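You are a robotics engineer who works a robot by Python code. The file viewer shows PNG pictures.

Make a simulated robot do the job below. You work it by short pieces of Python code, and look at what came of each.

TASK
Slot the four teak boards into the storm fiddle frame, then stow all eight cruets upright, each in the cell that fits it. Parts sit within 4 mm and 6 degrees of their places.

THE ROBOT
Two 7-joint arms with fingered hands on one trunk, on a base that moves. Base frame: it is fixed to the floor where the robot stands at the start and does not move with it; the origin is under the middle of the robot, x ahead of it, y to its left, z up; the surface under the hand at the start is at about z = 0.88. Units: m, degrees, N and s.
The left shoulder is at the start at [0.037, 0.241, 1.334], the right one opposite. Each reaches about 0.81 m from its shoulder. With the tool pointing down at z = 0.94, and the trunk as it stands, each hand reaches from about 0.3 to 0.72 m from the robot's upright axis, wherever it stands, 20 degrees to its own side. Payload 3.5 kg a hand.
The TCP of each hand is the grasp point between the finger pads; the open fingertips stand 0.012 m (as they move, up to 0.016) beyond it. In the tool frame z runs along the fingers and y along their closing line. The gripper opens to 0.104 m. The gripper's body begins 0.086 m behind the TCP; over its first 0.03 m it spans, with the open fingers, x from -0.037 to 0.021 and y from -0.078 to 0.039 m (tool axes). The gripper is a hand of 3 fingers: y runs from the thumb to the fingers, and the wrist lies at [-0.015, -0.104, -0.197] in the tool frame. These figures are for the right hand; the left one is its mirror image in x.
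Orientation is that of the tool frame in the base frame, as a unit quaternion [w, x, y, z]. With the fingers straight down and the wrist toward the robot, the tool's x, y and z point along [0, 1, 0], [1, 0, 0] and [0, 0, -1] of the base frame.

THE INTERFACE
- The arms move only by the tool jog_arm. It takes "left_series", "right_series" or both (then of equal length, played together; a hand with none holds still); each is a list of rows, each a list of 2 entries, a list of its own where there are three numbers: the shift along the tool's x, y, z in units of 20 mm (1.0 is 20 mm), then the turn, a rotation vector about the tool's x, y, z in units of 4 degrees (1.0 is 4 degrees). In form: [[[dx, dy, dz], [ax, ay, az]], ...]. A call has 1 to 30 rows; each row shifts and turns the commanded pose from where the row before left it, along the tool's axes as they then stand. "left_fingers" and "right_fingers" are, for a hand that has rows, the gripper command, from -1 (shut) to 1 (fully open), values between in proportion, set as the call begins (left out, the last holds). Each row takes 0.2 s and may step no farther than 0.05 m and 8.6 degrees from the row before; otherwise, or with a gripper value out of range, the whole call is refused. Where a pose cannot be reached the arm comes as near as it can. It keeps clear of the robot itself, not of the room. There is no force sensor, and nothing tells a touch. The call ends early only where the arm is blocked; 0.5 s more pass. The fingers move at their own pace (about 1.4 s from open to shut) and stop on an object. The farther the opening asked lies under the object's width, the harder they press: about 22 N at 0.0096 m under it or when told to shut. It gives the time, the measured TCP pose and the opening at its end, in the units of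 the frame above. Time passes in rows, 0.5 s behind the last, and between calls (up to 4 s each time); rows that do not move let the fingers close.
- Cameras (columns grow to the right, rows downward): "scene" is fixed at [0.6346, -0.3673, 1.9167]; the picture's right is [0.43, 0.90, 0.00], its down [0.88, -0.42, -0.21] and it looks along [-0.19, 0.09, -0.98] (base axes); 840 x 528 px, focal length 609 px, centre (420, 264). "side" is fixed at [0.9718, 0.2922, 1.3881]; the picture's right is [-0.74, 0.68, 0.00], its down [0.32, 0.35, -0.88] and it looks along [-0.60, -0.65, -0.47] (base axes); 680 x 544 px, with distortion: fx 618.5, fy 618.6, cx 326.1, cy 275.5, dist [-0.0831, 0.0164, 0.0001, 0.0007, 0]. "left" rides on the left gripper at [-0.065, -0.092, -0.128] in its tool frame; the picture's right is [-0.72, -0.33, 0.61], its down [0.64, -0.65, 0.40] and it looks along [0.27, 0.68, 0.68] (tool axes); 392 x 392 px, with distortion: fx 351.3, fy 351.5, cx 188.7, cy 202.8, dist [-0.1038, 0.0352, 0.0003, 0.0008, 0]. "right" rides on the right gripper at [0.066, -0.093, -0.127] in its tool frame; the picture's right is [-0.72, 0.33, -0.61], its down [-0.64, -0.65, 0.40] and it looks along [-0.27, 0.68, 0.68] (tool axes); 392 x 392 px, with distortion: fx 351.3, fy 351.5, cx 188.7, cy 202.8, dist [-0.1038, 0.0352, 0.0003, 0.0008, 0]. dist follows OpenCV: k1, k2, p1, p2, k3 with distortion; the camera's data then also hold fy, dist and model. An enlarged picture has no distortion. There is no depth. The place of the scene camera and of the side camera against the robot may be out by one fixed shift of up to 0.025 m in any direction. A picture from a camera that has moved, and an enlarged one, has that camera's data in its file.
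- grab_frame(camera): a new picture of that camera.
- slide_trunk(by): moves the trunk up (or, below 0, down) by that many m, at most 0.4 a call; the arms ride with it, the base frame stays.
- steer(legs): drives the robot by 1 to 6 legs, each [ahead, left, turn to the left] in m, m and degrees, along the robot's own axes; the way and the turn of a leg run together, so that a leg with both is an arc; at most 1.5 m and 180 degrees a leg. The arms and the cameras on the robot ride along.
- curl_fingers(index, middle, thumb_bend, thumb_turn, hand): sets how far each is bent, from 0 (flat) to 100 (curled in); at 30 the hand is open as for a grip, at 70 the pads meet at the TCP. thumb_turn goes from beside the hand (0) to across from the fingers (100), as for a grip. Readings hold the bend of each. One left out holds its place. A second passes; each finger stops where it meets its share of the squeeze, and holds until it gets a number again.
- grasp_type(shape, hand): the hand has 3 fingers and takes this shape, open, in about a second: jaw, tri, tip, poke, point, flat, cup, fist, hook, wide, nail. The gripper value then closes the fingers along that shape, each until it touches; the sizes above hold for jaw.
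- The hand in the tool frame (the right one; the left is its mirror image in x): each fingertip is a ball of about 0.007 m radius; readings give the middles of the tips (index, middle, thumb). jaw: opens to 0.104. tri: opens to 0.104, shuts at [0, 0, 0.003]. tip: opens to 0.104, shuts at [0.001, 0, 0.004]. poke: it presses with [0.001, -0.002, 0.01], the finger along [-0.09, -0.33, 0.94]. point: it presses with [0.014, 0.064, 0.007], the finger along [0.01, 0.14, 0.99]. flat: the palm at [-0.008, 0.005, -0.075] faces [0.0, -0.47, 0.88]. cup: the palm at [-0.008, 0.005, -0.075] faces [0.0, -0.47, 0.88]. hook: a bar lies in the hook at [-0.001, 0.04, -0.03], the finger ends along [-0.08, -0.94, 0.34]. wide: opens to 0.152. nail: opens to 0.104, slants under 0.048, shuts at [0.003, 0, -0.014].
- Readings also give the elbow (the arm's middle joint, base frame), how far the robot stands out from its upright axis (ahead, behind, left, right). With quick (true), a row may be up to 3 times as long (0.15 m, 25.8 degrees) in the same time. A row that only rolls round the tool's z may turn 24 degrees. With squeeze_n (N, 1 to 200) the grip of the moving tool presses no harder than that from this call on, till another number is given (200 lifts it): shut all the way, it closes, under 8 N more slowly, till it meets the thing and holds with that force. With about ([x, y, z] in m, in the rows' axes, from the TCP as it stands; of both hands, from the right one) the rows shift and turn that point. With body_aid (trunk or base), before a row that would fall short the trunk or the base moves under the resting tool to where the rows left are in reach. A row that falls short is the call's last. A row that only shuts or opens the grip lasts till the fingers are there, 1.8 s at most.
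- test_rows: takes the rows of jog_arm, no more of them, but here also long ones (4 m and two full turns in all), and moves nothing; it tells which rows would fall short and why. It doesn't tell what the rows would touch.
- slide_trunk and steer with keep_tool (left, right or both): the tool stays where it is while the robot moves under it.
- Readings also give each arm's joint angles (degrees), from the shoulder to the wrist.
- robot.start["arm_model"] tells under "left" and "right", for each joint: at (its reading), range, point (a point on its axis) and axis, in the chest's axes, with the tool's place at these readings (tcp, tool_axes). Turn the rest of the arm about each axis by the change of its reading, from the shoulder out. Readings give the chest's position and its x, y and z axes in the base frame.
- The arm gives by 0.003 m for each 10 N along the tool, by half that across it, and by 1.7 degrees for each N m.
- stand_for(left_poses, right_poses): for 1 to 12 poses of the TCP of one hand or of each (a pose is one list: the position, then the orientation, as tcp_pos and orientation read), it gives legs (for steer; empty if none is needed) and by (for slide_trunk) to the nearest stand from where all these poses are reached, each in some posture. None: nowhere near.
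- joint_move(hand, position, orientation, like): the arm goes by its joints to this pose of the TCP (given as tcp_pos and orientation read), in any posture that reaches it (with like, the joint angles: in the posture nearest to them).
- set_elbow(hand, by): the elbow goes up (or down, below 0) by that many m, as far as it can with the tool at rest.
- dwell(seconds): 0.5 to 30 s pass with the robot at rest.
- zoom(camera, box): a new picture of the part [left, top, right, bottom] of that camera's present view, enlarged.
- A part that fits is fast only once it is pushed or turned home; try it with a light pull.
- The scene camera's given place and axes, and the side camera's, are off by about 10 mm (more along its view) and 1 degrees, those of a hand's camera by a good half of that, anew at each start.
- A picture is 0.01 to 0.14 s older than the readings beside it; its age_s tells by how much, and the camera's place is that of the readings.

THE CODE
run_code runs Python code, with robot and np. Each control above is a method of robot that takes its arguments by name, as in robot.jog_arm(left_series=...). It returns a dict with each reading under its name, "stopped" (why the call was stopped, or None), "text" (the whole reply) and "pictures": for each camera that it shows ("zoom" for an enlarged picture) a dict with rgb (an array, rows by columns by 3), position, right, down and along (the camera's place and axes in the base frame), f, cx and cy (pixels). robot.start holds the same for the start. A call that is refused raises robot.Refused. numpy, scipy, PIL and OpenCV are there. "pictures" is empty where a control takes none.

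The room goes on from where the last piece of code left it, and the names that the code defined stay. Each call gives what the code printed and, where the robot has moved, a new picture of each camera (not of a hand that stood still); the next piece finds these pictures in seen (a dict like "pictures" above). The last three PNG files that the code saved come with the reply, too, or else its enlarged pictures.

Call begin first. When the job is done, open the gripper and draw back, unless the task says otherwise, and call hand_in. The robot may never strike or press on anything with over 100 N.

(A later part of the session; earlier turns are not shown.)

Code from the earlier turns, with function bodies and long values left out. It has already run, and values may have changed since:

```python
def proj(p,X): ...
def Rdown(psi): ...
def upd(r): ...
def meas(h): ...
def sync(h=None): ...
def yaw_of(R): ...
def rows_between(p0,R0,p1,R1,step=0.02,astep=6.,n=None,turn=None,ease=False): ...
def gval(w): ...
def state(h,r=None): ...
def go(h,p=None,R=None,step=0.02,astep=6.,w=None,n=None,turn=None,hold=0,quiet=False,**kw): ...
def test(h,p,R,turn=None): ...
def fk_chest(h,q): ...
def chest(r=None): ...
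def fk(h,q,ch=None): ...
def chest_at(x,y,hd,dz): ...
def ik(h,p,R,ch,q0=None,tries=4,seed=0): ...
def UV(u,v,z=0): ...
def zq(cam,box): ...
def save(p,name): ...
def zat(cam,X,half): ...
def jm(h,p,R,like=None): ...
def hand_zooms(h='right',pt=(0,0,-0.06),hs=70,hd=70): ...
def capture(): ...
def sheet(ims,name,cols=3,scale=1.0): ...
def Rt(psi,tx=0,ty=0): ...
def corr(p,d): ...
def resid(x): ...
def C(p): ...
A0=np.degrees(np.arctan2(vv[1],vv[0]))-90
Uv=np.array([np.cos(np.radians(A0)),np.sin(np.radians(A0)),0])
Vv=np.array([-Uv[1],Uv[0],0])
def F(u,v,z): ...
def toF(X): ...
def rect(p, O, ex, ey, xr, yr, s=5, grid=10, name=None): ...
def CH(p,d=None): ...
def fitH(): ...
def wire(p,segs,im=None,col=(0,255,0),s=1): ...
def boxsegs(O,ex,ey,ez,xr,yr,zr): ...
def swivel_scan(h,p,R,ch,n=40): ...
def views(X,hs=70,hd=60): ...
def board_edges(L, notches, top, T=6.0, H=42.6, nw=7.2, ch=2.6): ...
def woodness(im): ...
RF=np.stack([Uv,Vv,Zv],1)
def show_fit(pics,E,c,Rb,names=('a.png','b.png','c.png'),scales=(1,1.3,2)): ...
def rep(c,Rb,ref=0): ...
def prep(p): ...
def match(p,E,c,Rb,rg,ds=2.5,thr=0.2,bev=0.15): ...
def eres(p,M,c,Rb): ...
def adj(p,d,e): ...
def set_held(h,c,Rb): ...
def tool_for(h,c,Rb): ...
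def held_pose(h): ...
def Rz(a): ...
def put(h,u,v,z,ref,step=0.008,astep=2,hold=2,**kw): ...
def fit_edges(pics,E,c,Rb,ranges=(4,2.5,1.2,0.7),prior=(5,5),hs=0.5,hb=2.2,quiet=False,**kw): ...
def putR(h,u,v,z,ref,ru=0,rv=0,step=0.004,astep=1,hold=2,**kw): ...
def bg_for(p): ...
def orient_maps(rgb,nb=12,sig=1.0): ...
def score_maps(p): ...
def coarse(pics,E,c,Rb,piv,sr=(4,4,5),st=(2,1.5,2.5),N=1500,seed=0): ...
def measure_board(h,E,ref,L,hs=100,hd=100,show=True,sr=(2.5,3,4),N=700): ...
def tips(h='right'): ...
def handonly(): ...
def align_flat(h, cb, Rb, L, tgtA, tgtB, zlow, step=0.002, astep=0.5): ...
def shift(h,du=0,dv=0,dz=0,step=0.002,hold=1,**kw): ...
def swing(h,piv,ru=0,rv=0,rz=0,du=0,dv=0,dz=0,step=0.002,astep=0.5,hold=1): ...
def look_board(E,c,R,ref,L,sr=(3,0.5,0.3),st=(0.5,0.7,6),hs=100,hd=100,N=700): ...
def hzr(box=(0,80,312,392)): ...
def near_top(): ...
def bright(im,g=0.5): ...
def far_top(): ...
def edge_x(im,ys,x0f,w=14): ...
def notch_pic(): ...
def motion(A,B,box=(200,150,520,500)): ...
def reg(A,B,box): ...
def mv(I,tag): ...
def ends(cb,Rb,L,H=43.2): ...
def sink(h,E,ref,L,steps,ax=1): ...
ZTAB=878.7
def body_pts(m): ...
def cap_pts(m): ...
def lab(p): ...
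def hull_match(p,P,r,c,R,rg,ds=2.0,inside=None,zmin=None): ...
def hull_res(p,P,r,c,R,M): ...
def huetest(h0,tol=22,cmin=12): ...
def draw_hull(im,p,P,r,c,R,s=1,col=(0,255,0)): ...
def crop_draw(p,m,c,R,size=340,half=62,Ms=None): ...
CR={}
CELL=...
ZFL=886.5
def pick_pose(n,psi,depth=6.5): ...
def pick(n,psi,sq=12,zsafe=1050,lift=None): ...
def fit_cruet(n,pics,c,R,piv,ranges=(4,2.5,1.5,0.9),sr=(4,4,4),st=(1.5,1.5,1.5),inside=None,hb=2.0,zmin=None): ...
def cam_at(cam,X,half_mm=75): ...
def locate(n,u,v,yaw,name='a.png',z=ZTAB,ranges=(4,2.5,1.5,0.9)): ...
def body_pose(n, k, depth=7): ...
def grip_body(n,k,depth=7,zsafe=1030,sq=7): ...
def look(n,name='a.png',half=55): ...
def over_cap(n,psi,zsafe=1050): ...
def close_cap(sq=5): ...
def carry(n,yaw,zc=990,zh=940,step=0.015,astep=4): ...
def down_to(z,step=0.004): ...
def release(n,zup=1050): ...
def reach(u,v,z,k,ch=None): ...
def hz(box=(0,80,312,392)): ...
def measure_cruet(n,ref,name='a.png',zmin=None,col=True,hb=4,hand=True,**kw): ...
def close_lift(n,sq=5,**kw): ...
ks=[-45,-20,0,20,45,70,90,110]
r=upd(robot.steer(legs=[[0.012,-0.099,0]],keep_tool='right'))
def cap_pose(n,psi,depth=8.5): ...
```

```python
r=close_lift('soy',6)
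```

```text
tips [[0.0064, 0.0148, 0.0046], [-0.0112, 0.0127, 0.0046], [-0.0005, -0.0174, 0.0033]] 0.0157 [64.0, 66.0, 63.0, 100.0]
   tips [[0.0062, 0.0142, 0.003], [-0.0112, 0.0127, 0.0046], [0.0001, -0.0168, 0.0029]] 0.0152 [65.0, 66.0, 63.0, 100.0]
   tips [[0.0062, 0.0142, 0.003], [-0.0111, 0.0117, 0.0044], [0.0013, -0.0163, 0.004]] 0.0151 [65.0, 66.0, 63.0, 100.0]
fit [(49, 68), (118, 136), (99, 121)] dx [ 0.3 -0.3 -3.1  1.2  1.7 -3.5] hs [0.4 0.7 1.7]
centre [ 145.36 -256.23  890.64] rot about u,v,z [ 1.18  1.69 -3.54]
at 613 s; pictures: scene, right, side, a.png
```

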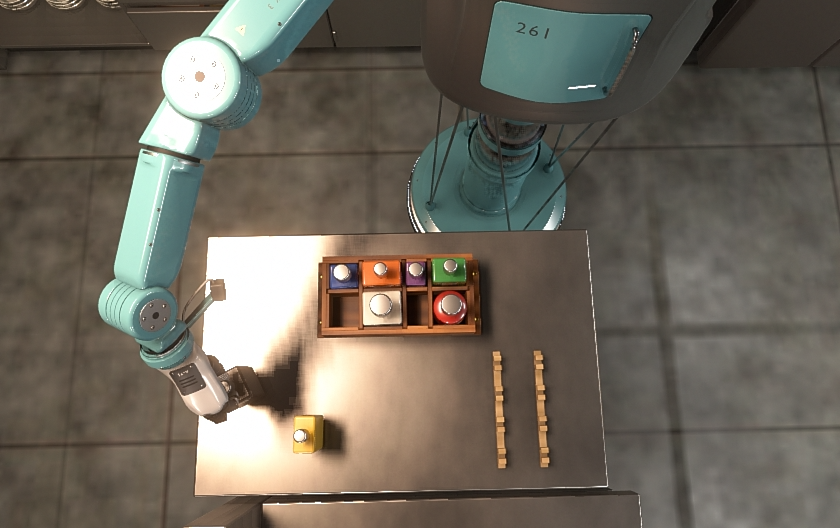

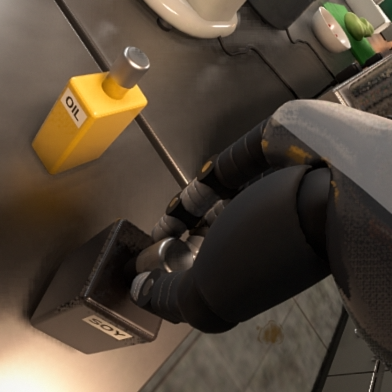

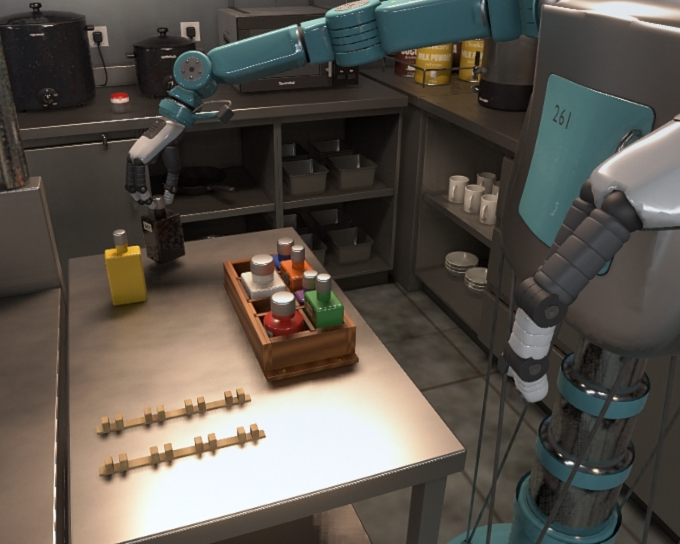

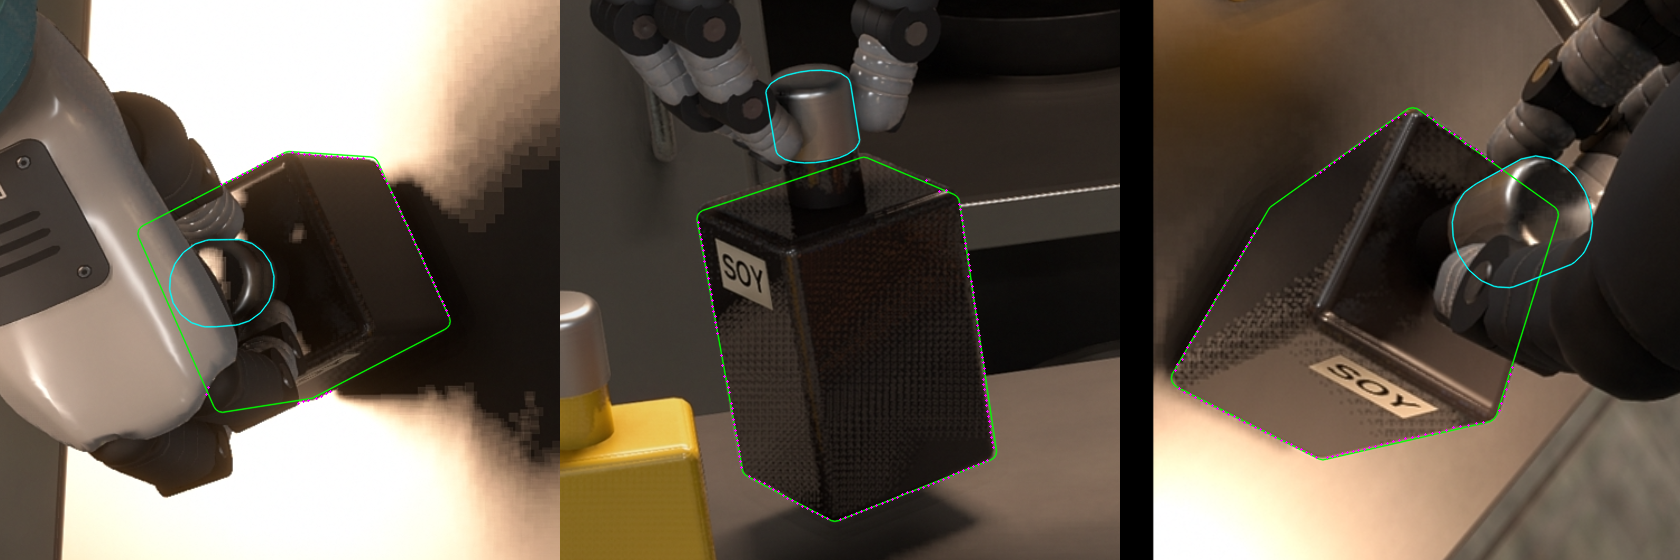

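```python
carry('soy',0,zc=948,zh=940,step=0.01,astep=2.5)
cc,RR,e=measure_cruet('soy',0)
```

```text
tips [[0.0062, 0.0142, 0.003], [-0.0111, 0.0117, 0.0044], [0.0013, -0.0163, 0.004]] 0.0154 [65.0, 66.0, 63.0, 100.0]
right t 620.3 pos [ 0.4639 -0.437   1.0521] yaw -28.90 tilt [-2.    0.01] err mm [0.6 1.  0.8] w 0.0154 J [96.6, 62.0, -112.3, 118.1, 43.9, -56.9, 72.7] stopped None
   tips [[0.0062, 0.0142, 0.003], [-0.0111, 0.0117, 0.0044], [0.0013, -0.0163, 0.004]] 0.0154 [65.0, 66.0, 63.0, 100.0]
fit [(79, 81), (97, 124), (105, 118)] dx [ 1.3  1.9  2.6 -0.8 -0.1 -0.4] hs [-1. -0. -4.]
centre [ 26.6  -88.92 942.63] rot about u,v,z [-0.82 -0.08 -0.42]
at 620 s; pictures: scene, right, side, a.png
```

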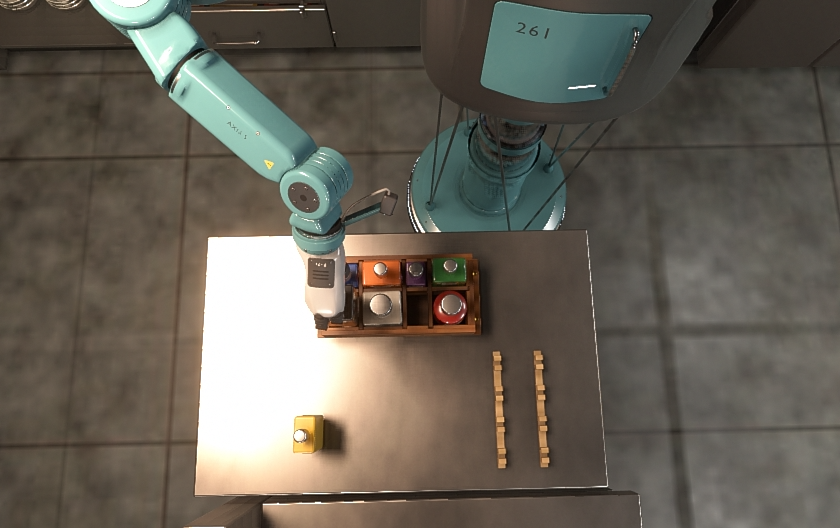

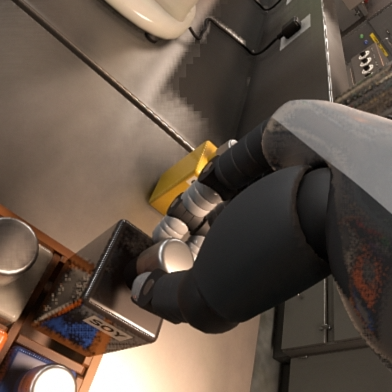

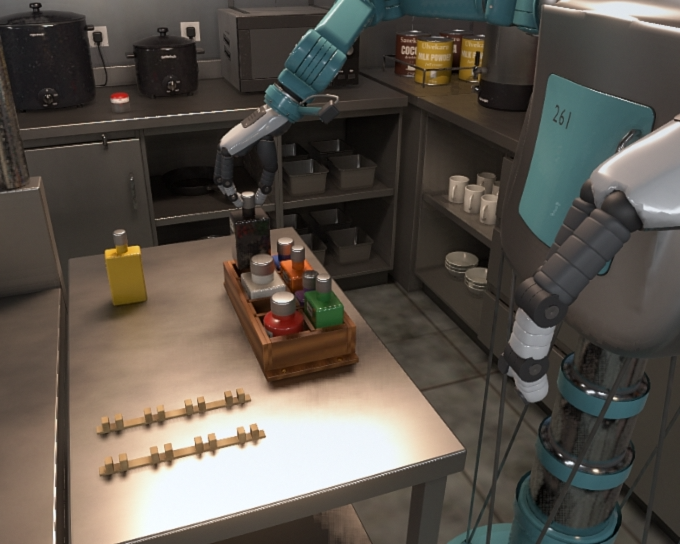

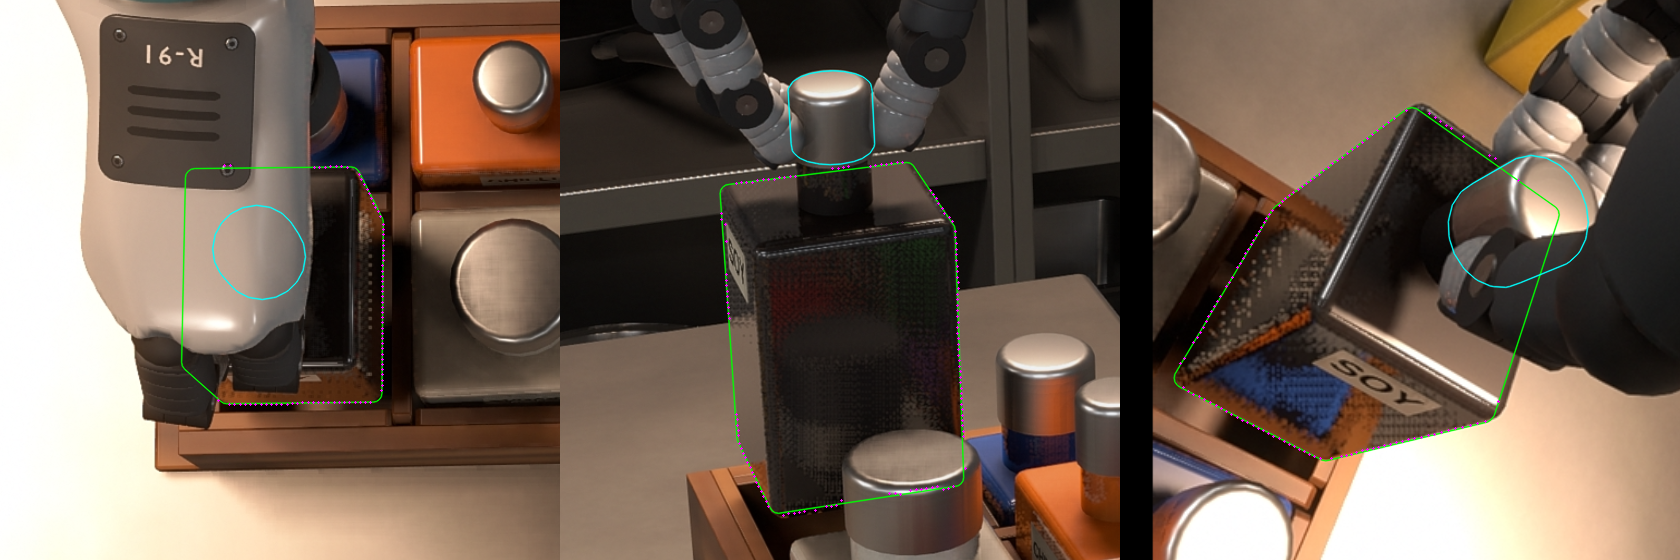

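```python
putR('right',25.2,-89.2,934.5,0,ru=-0.3,hold=4);tips()
cc,RR,e=measure_cruet('soy',0)
```

```text
right t 621.8 pos [ 0.4612 -0.4394  1.0435] yaw -29.07 tilt [-1.48 -0.2 ] err mm [-0.5 -0.7  0.3] w 0.0153 J [95.3, 62.3, -112.5, 117.7, 42.7, -55.6, 73.1] stopped None
   tips [[0.0062, 0.0142, 0.003], [-0.0111, 0.0117, 0.0044], [0.0003, -0.0173, 0.0026]] 0.0153 [65.0, 66.0, 63.0, 100.0]
fit [(58, 75), (90, 116), (100, 114)] dx [ 0.4 -0.7  0.  -0.   0.5  1.2] hs [-0.7 -1.  -3.1]
centre [ 24.66 -89.97 934.55] rot about u,v,z [-0.31  0.51  1.16]
at 622 s; pictures: scene, right, side, a.png
```

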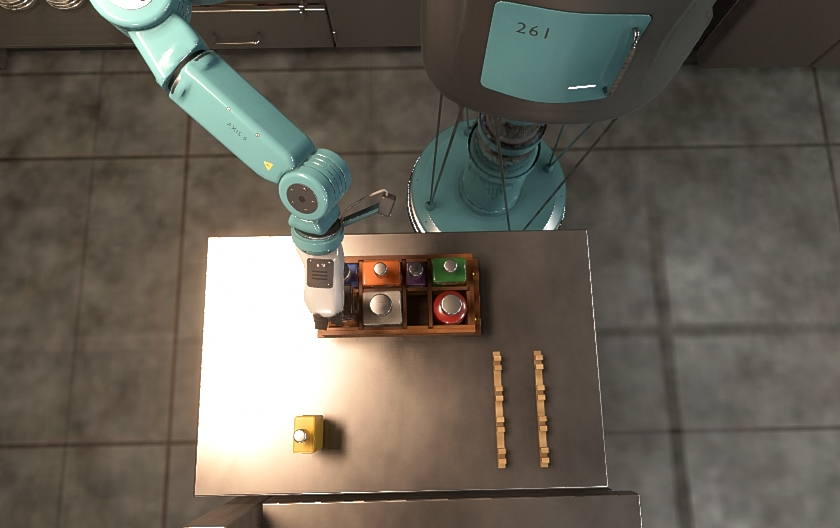

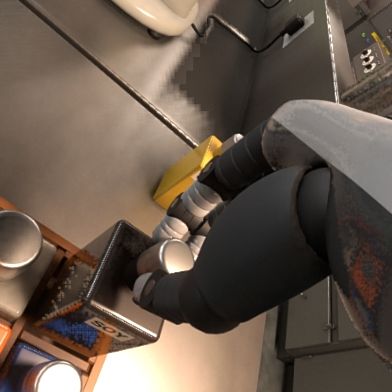

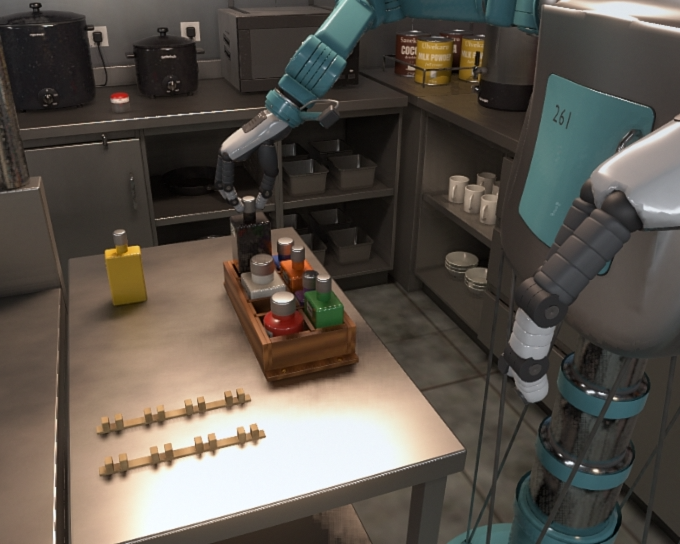

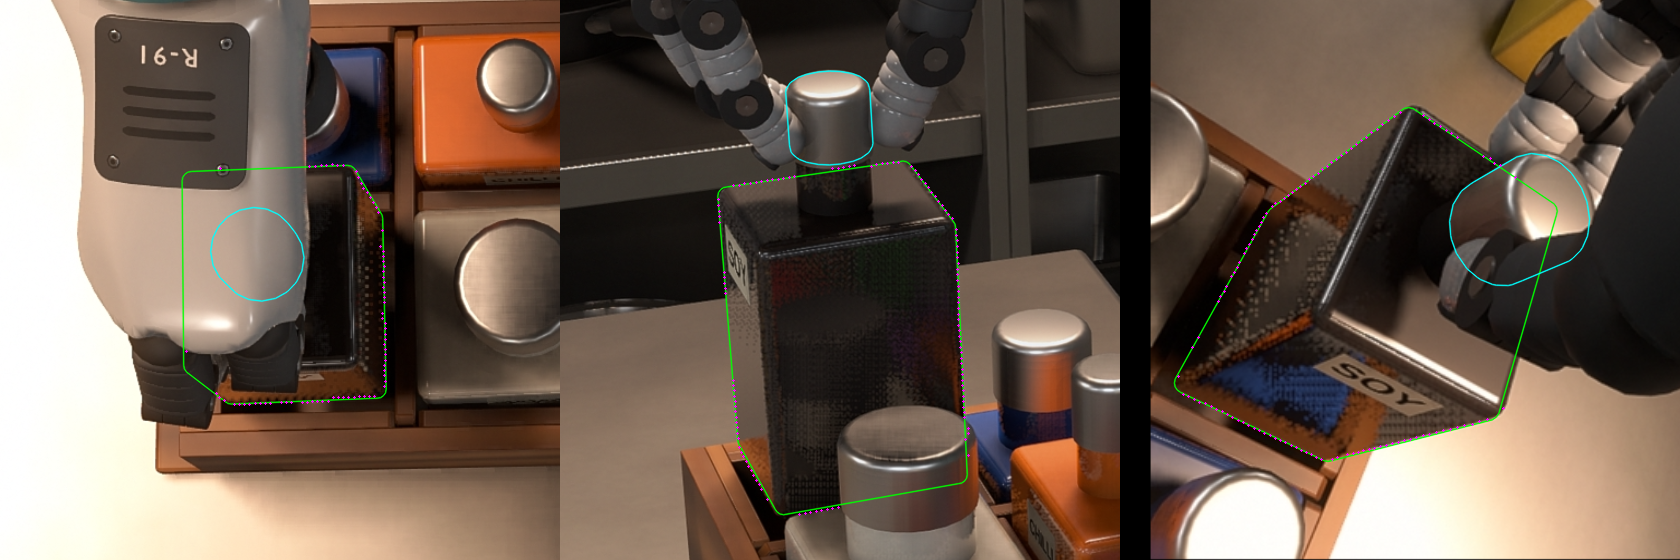

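```python
putR('right',25.1,-89.4,932,0.4,rv=0.3,ru=-0.2,hold=1,quiet=True)
down_to(923,step=0.0015)
look('soy',half=65)
```

```text
tips [[0.0062, 0.0142, 0.003], [-0.0111, 0.0117, 0.0044], [0.0003, -0.0173, 0.0026]] 0.0153 [65.0, 66.0, 63.0, 100.0]
right t 624.1 pos [ 0.4624 -0.439   1.0311] yaw -29.48 tilt [-1.48 -0.2 ] err mm [ 0.5 -0.6 -0.6] w 0.0153 J [93.5, 61.7, -112.6, 116.8, 40.7, -55.0, 74.7] stopped None
at 624 s; pictures: scene, right, side, a.png
```

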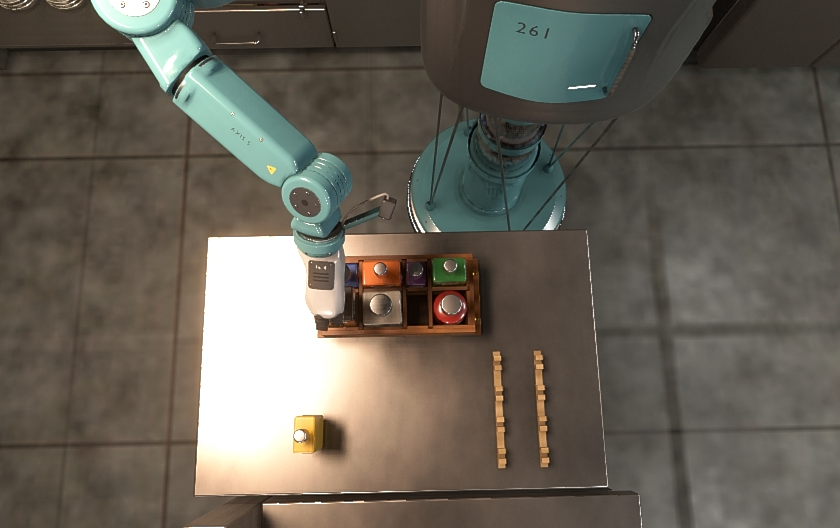

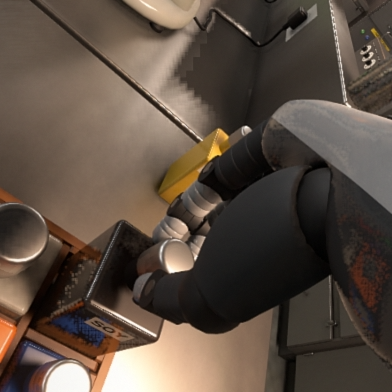

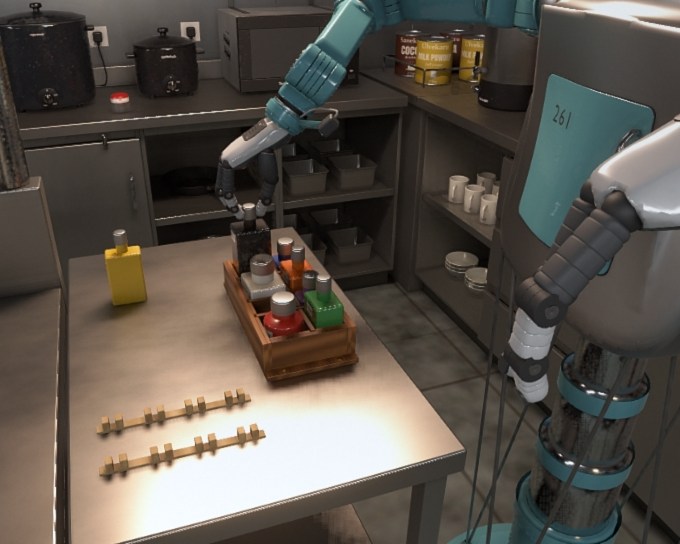

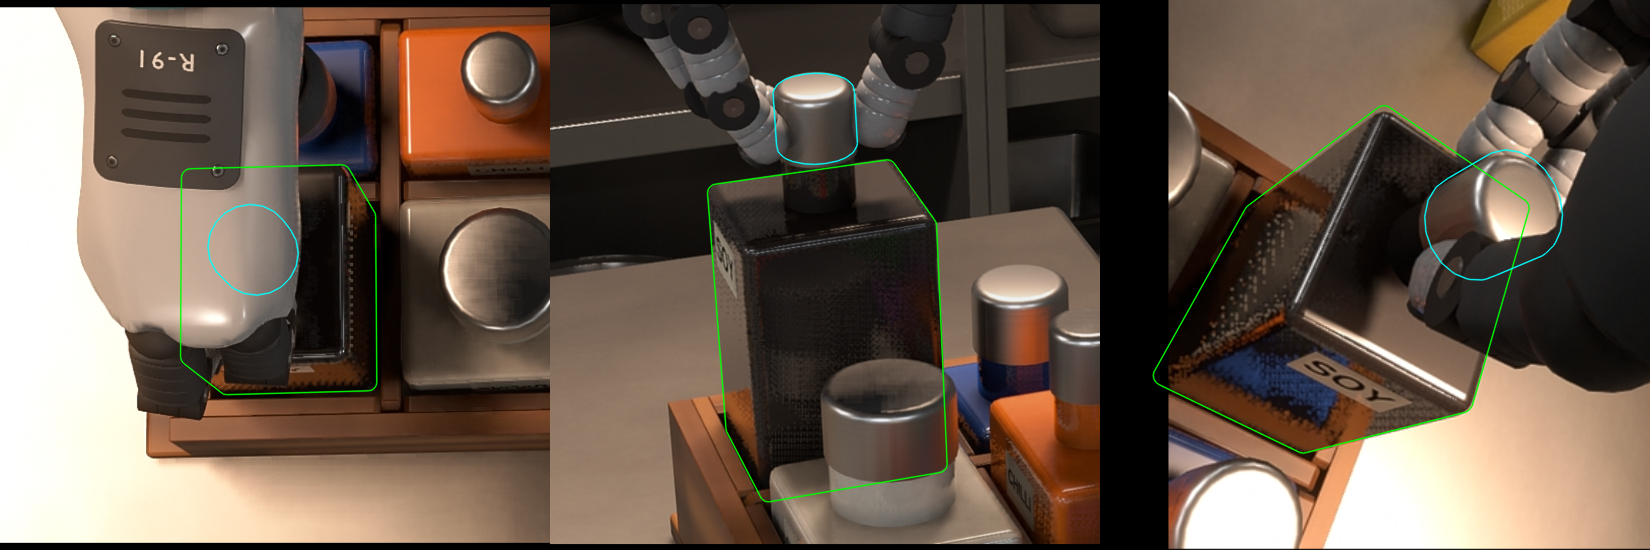

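```python
down_to(ZFL+0.3)
look('soy',half=65)
```

```text
tips [[0.0062, 0.0142, 0.003], [-0.0111, 0.0117, 0.0044], [0.0003, -0.0173, 0.0026]] 0.0153 [65.0, 66.0, 63.0, 100.0]
right t 626.6 pos [ 0.4628 -0.4375  0.9963] yaw -29.48 tilt [-1.48 -0.2 ] err mm [0.9 0.9 0.8] w 0.0153 J [87.9, 59.9, -112.7, 113.7, 34.9, -52.4, 78.1] stopped None
at 627 s; pictures: scene, right, side, a.png
```

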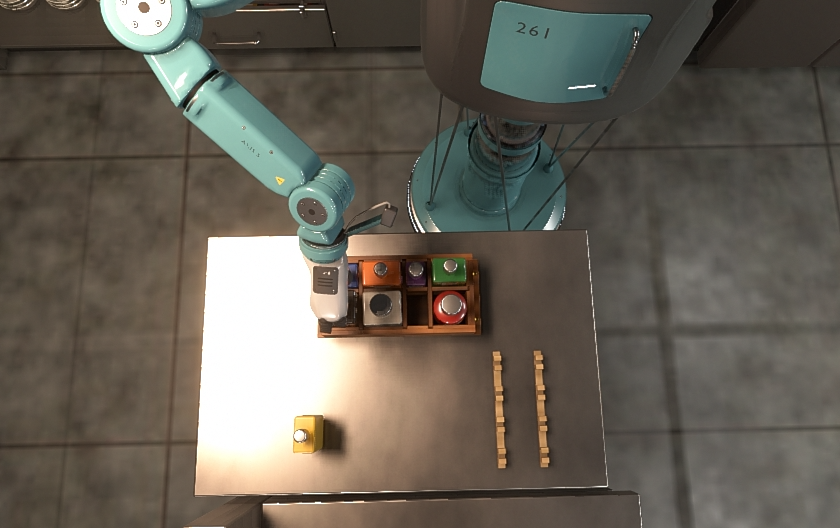

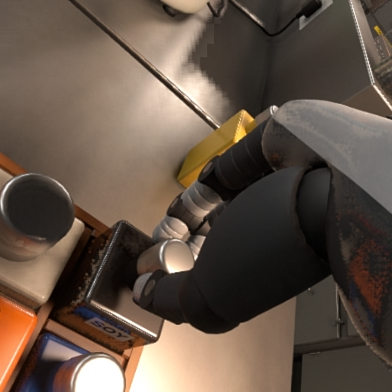

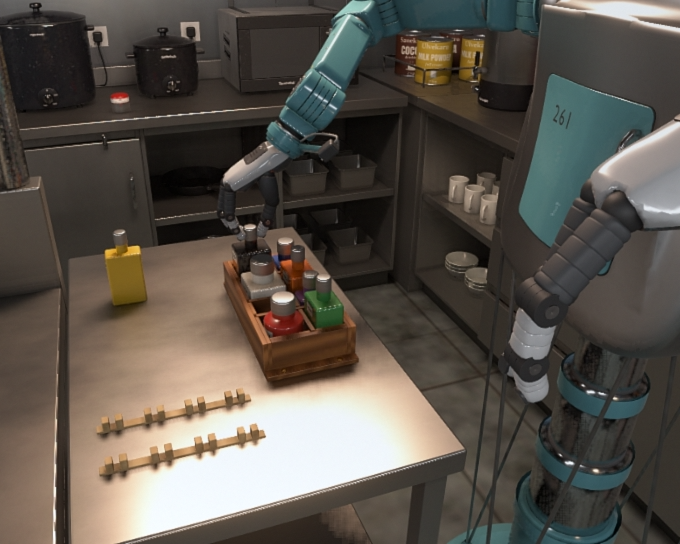

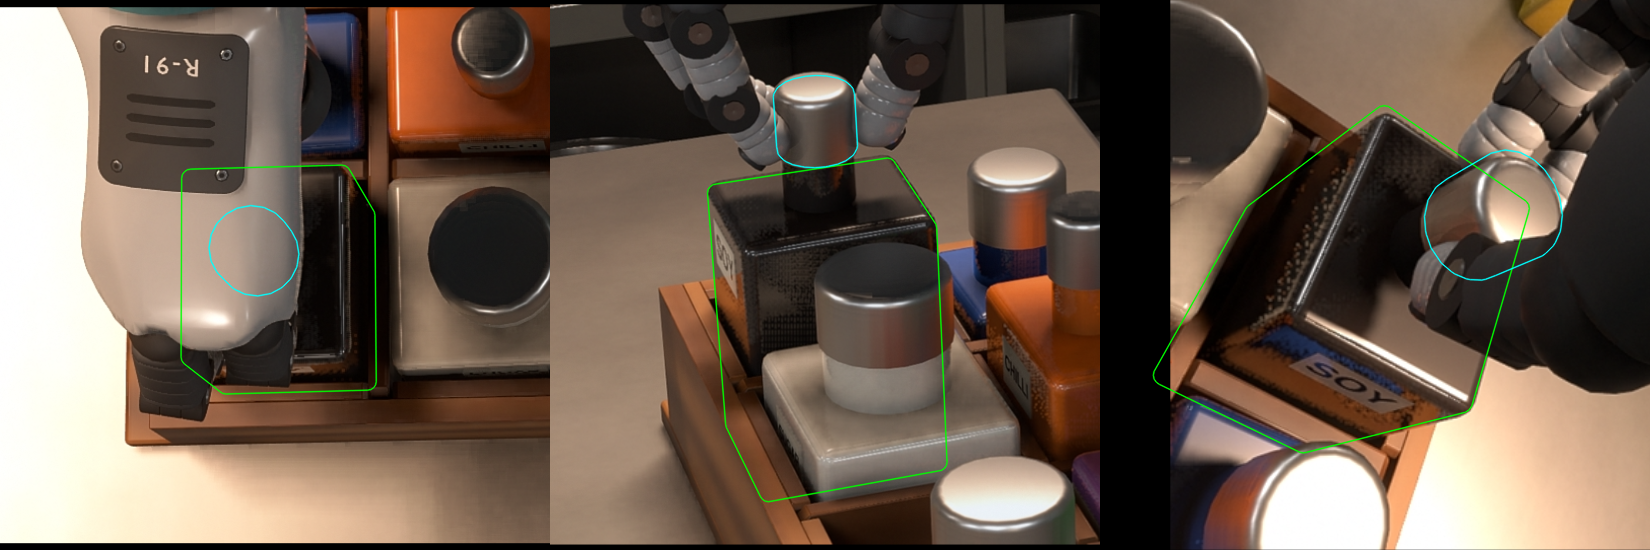

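```python
release('soy',1060)
over_cap('yellow',0,zsafe=1060)
state('right')
look('yellow',half=68)
```

```text
tips [[0.0062, 0.0252, 0.0047], [-0.0113, 0.0246, 0.0038], [0.0, -0.0258, 0.0032]] 0.0361 [56.0, 56.0, 56.0, 100.0]
right t 631.7 pos [ 0.4624 -0.438   1.0606] yaw -29.48 tilt [-1.48 -0.2 ] err mm [0.5 0.4 0.6] w 0.0361 J [96.2, 62.9, -110.3, 118.7, 45.2, -57.9, 71.6] stopped None
err above [ 0.7 -0.3 -0.2] 0.0362
   tips [[0.0058, 0.0193, 0.0038], [-0.0107, 0.0201, 0.0039], [0.0, -0.0211, 0.0028]] 0.0251 [61.0, 60.0, 60.0, 100.0]
right t 637.6 pos [ 0.62   -0.5682  0.9937] yaw -23.00 tilt [0.03 0.16] err mm [-1.4 -2.1  0.3] w 0.0251 J [81.5, 28.2, -99.7, 38.6, 92.0, -36.0, 5.6] stopped None
at 638 s; pictures: scene, right, side, a.png
```

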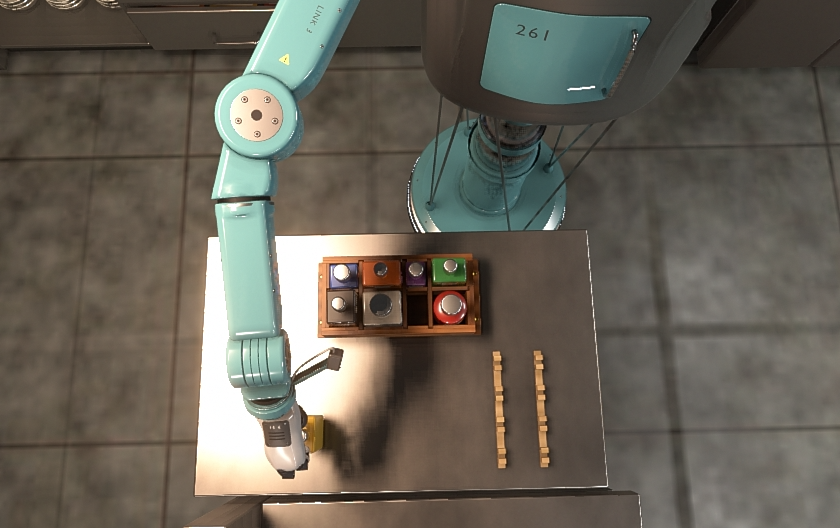

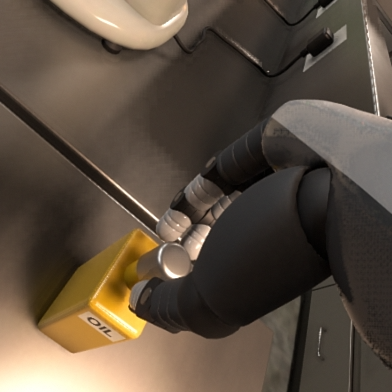

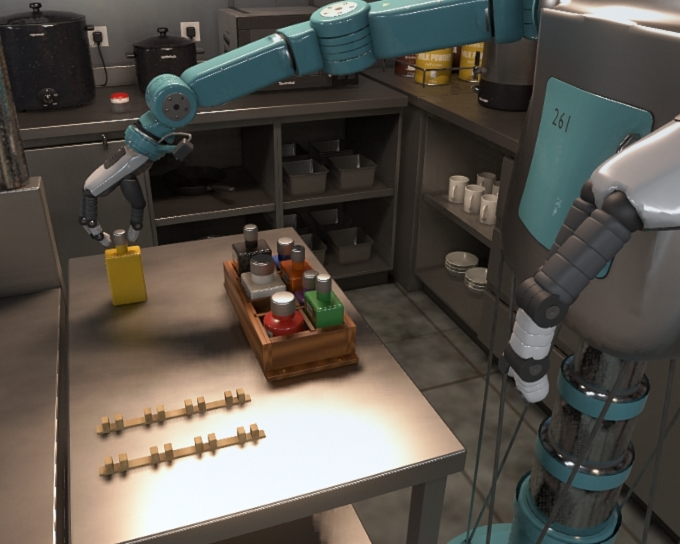

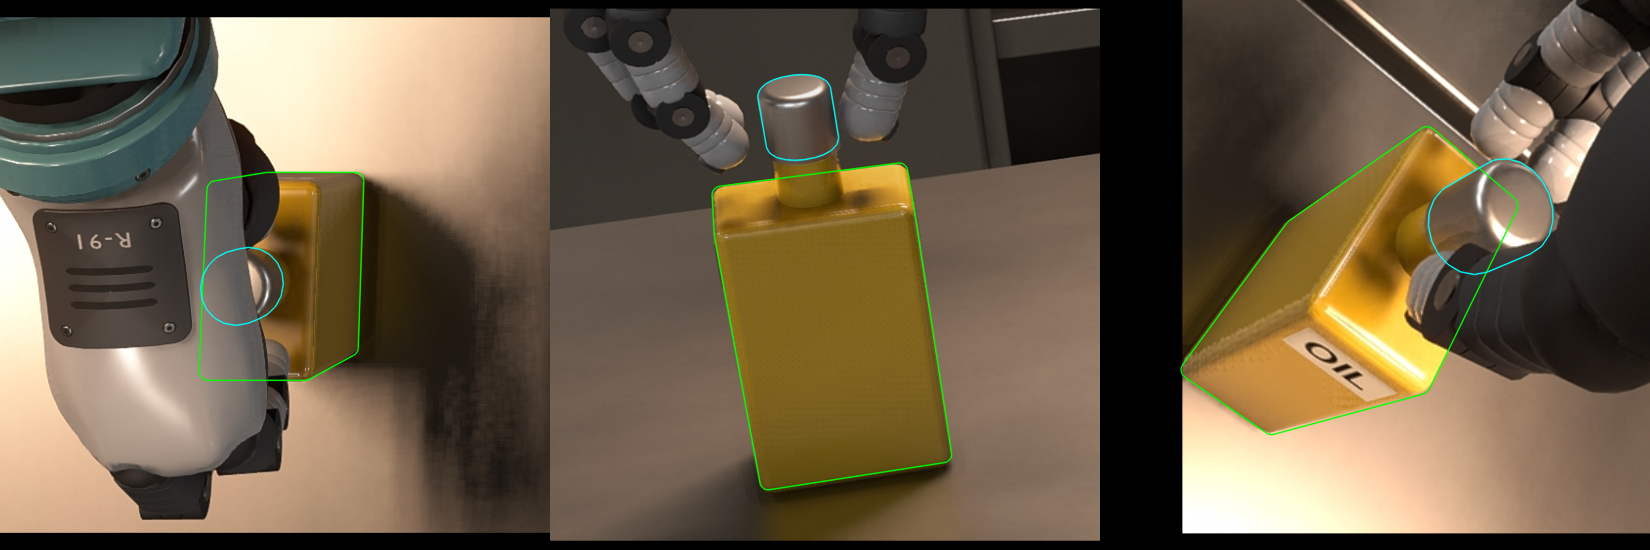

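```python
r=close_lift('yellow',5)
```

```text
tips [[0.0057, 0.0122, 0.0037], [-0.011, 0.0106, 0.0037], [-0.0005, -0.0186, 0.0029]] 0.0128 [66.0, 68.0, 63.0, 100.0]
   tips [[0.0057, 0.0122, 0.0037], [-0.011, 0.0106, 0.0037], [-0.0005, -0.0186, 0.0029]] 0.0127 [67.0, 68.0, 63.0, 100.0]
   tips [[0.0067, 0.0107, 0.0045], [-0.011, 0.0106, 0.0037], [0.0007, -0.0171, 0.0031]] 0.0131 [67.0, 68.0, 63.0, 100.0]
fit [(44, 44), (144, 147), (109, 124)] dx [ 0.5 -0.3 -1.8  1.6  1.   0.2] hs [0.4 1.1 0.1]
centre [ 219.26 -142.31  891.91] rot about u,v,z [1.6  1.   0.22]
at 642 s; pictures: scene, right, side, a.png
```

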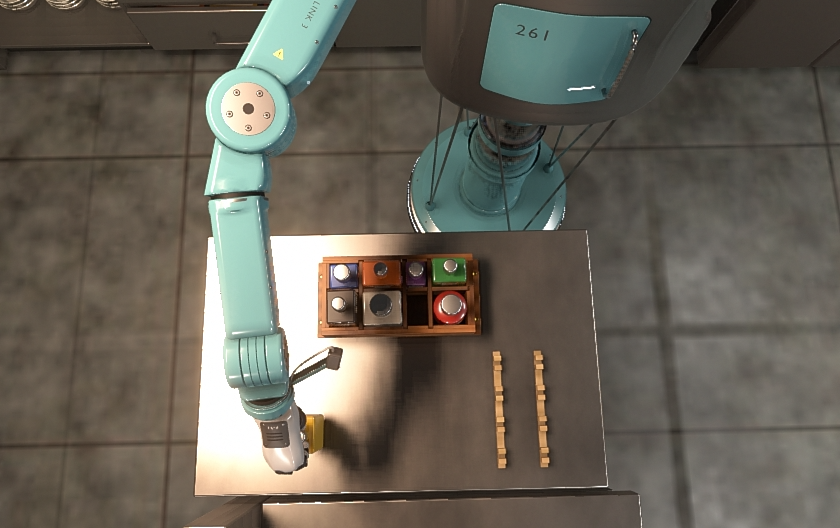

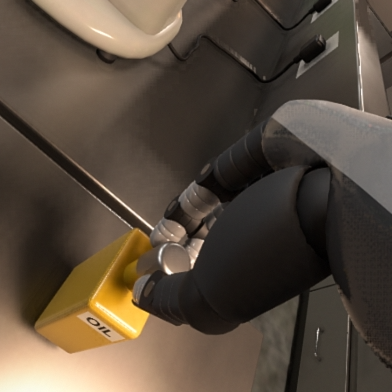

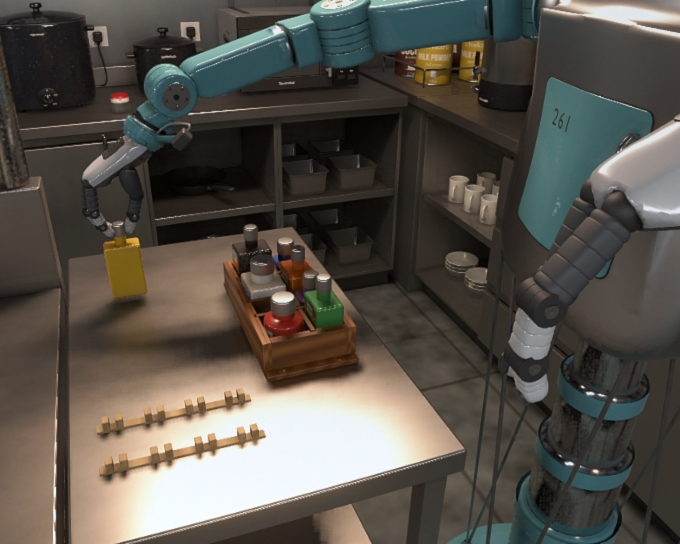

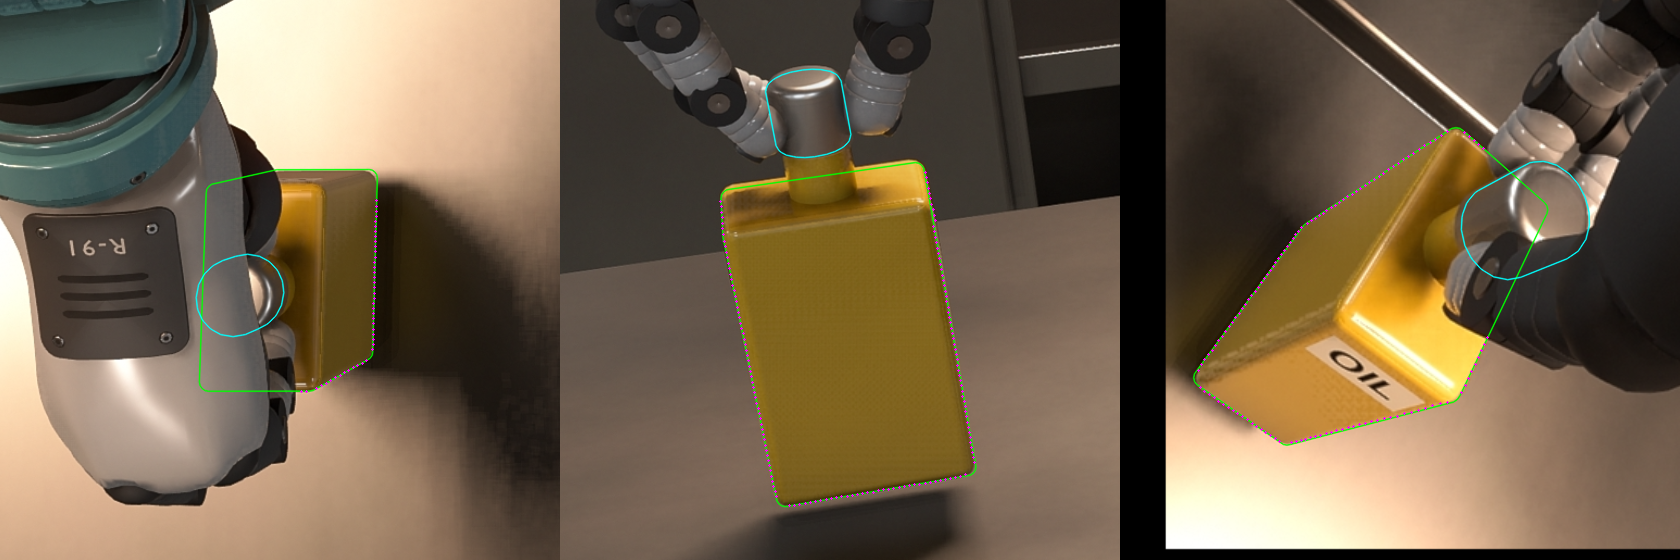

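```python
shift('right',dz=952-toF(held_pose('right')[0])[2],step=0.01,hold=0)
putR('right',130,31.9,952,0,step=0.012,astep=2,hold=0,quiet=True);tips()
carry('yellow',0,zc=952,zh=946,step=0.01,astep=2)
cc,RR,e=measure_cruet('yellow',0)
```

```text
tips [[0.0065, 0.0117, 0.003], [-0.011, 0.0106, 0.0037], [0.0003, -0.018, 0.0027]] 0.0118 [68.0, 68.0, 63.0, 100.0]
   tips [[0.0065, 0.0117, 0.003], [-0.011, 0.0106, 0.0037], [-0.0012, -0.0183, 0.0027]] 0.0118 [68.0, 68.0, 63.0, 100.0]
right t 651.4 pos [ 0.5112 -0.3262  1.0637] yaw -22.00 tilt [-1.59 -0.52] err mm [ 1.2 -0.1  1.2] w 0.0118 J [101.0, 44.4, -113.7, 122.1, 44.8, -64.0, 84.7] stopped None
   tips [[0.0065, 0.0117, 0.003], [-0.011, 0.0106, 0.0037], [-0.0012, -0.0183, 0.0027]] 0.0118 [68.0, 68.0, 63.0, 100.0]
fit [(15, 15), (98, 138), (95, 106)] dx [-0.4  2.   2.1  0.5 -1.1  1.9] hs [-0.9  0.  -4. ]
centre [ 27.19  34.94 948.13] rot about u,v,z [ 0.49 -1.14  1.9 ]
at 651 s; pictures: scene, right, side, a.png
```

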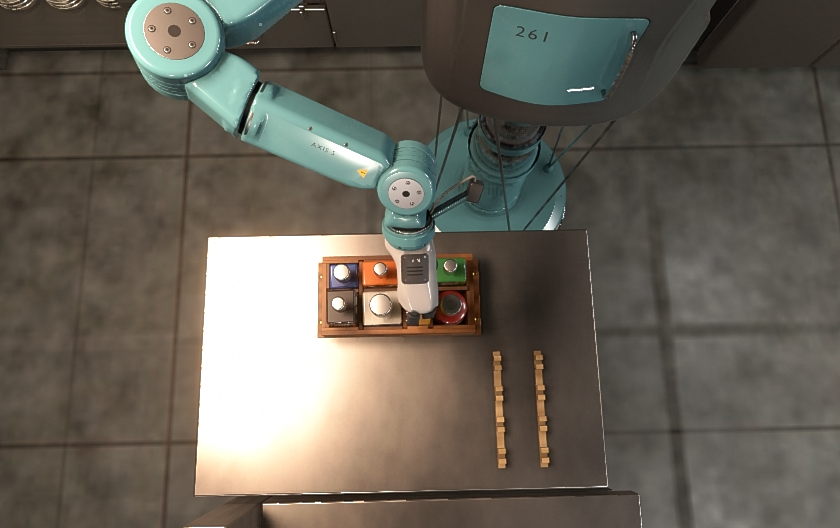

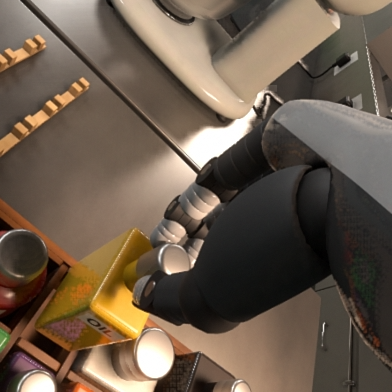

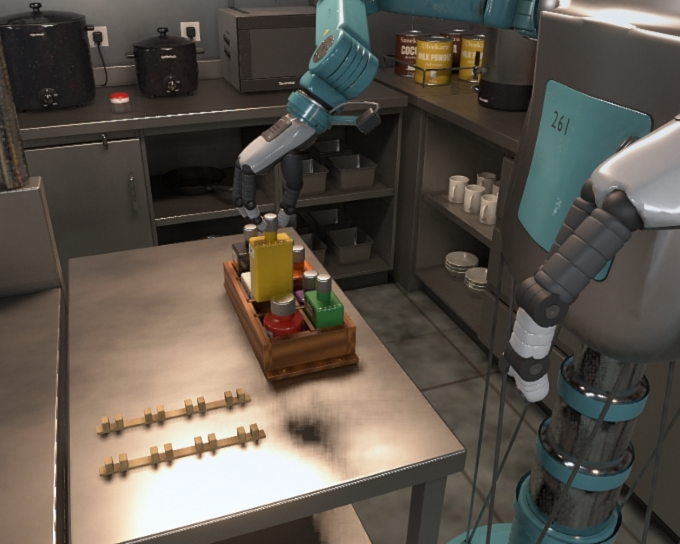

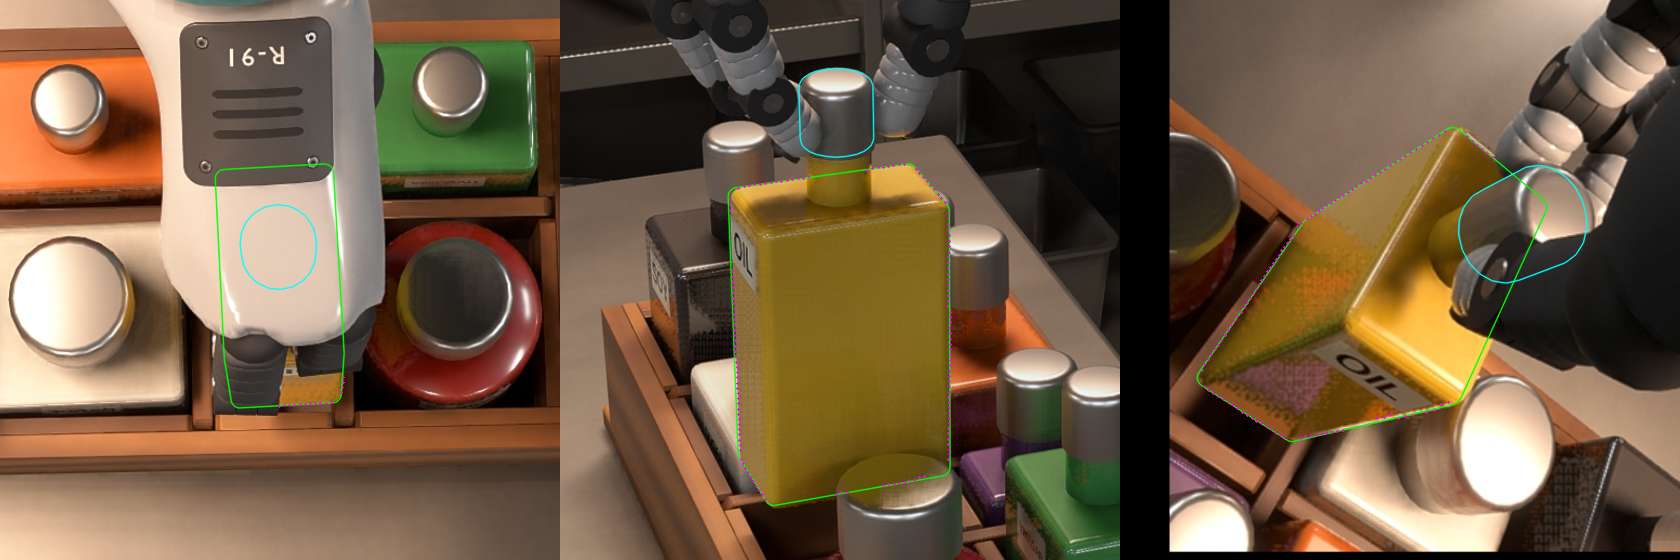

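```python
putR('right',25.2,31.9,936,0.3,rv=-0.3,hold=4);tips()
cc,RR,e=measure_cruet('yellow',0)
m=CR['yellow'];X=F(45,32,940);ps=cam_at('scene',X,35);save(ps['rgb'],'b.png')
P=np.array([[m['a']/2,sb*m['b']/2,0] for sb in (-1,1)])
print('ideal',proj(ps,F(25.2,31.9,toF(cc)[2])+P@RF.T/1000).round().tolist())
```

```text
right t 653.1 pos [ 0.5099 -0.3283  1.051 ] yaw -23.41 tilt [-1.93  0.65] err mm [ 1.  -0.4  0.7] w 0.0123 J [99.5, 43.4, -114.0, 120.8, 44.4, -65.0, 85.6] stopped None
   tips [[0.0055, 0.0118, 0.0045], [-0.011, 0.0106, 0.0037], [0.0008, -0.017, 0.003]] 0.0123 [67.0, 68.0, 63.0, 100.0]
fit [(9, 9), (101, 113), (107, 114)] dx [ 1.1 -0.1 -0.  -0.5  1.7 -2.2] hs [ 0.4 -0.1 -3.7]
centre [ 22.87  30.92 936.06] rot about u,v,z [-0.47  1.4  -1.91]
ideal [[298.0, 327.0], [543.0, 322.0]]
at 653 s; pictures: scene, right, side, a.png, b.png
```

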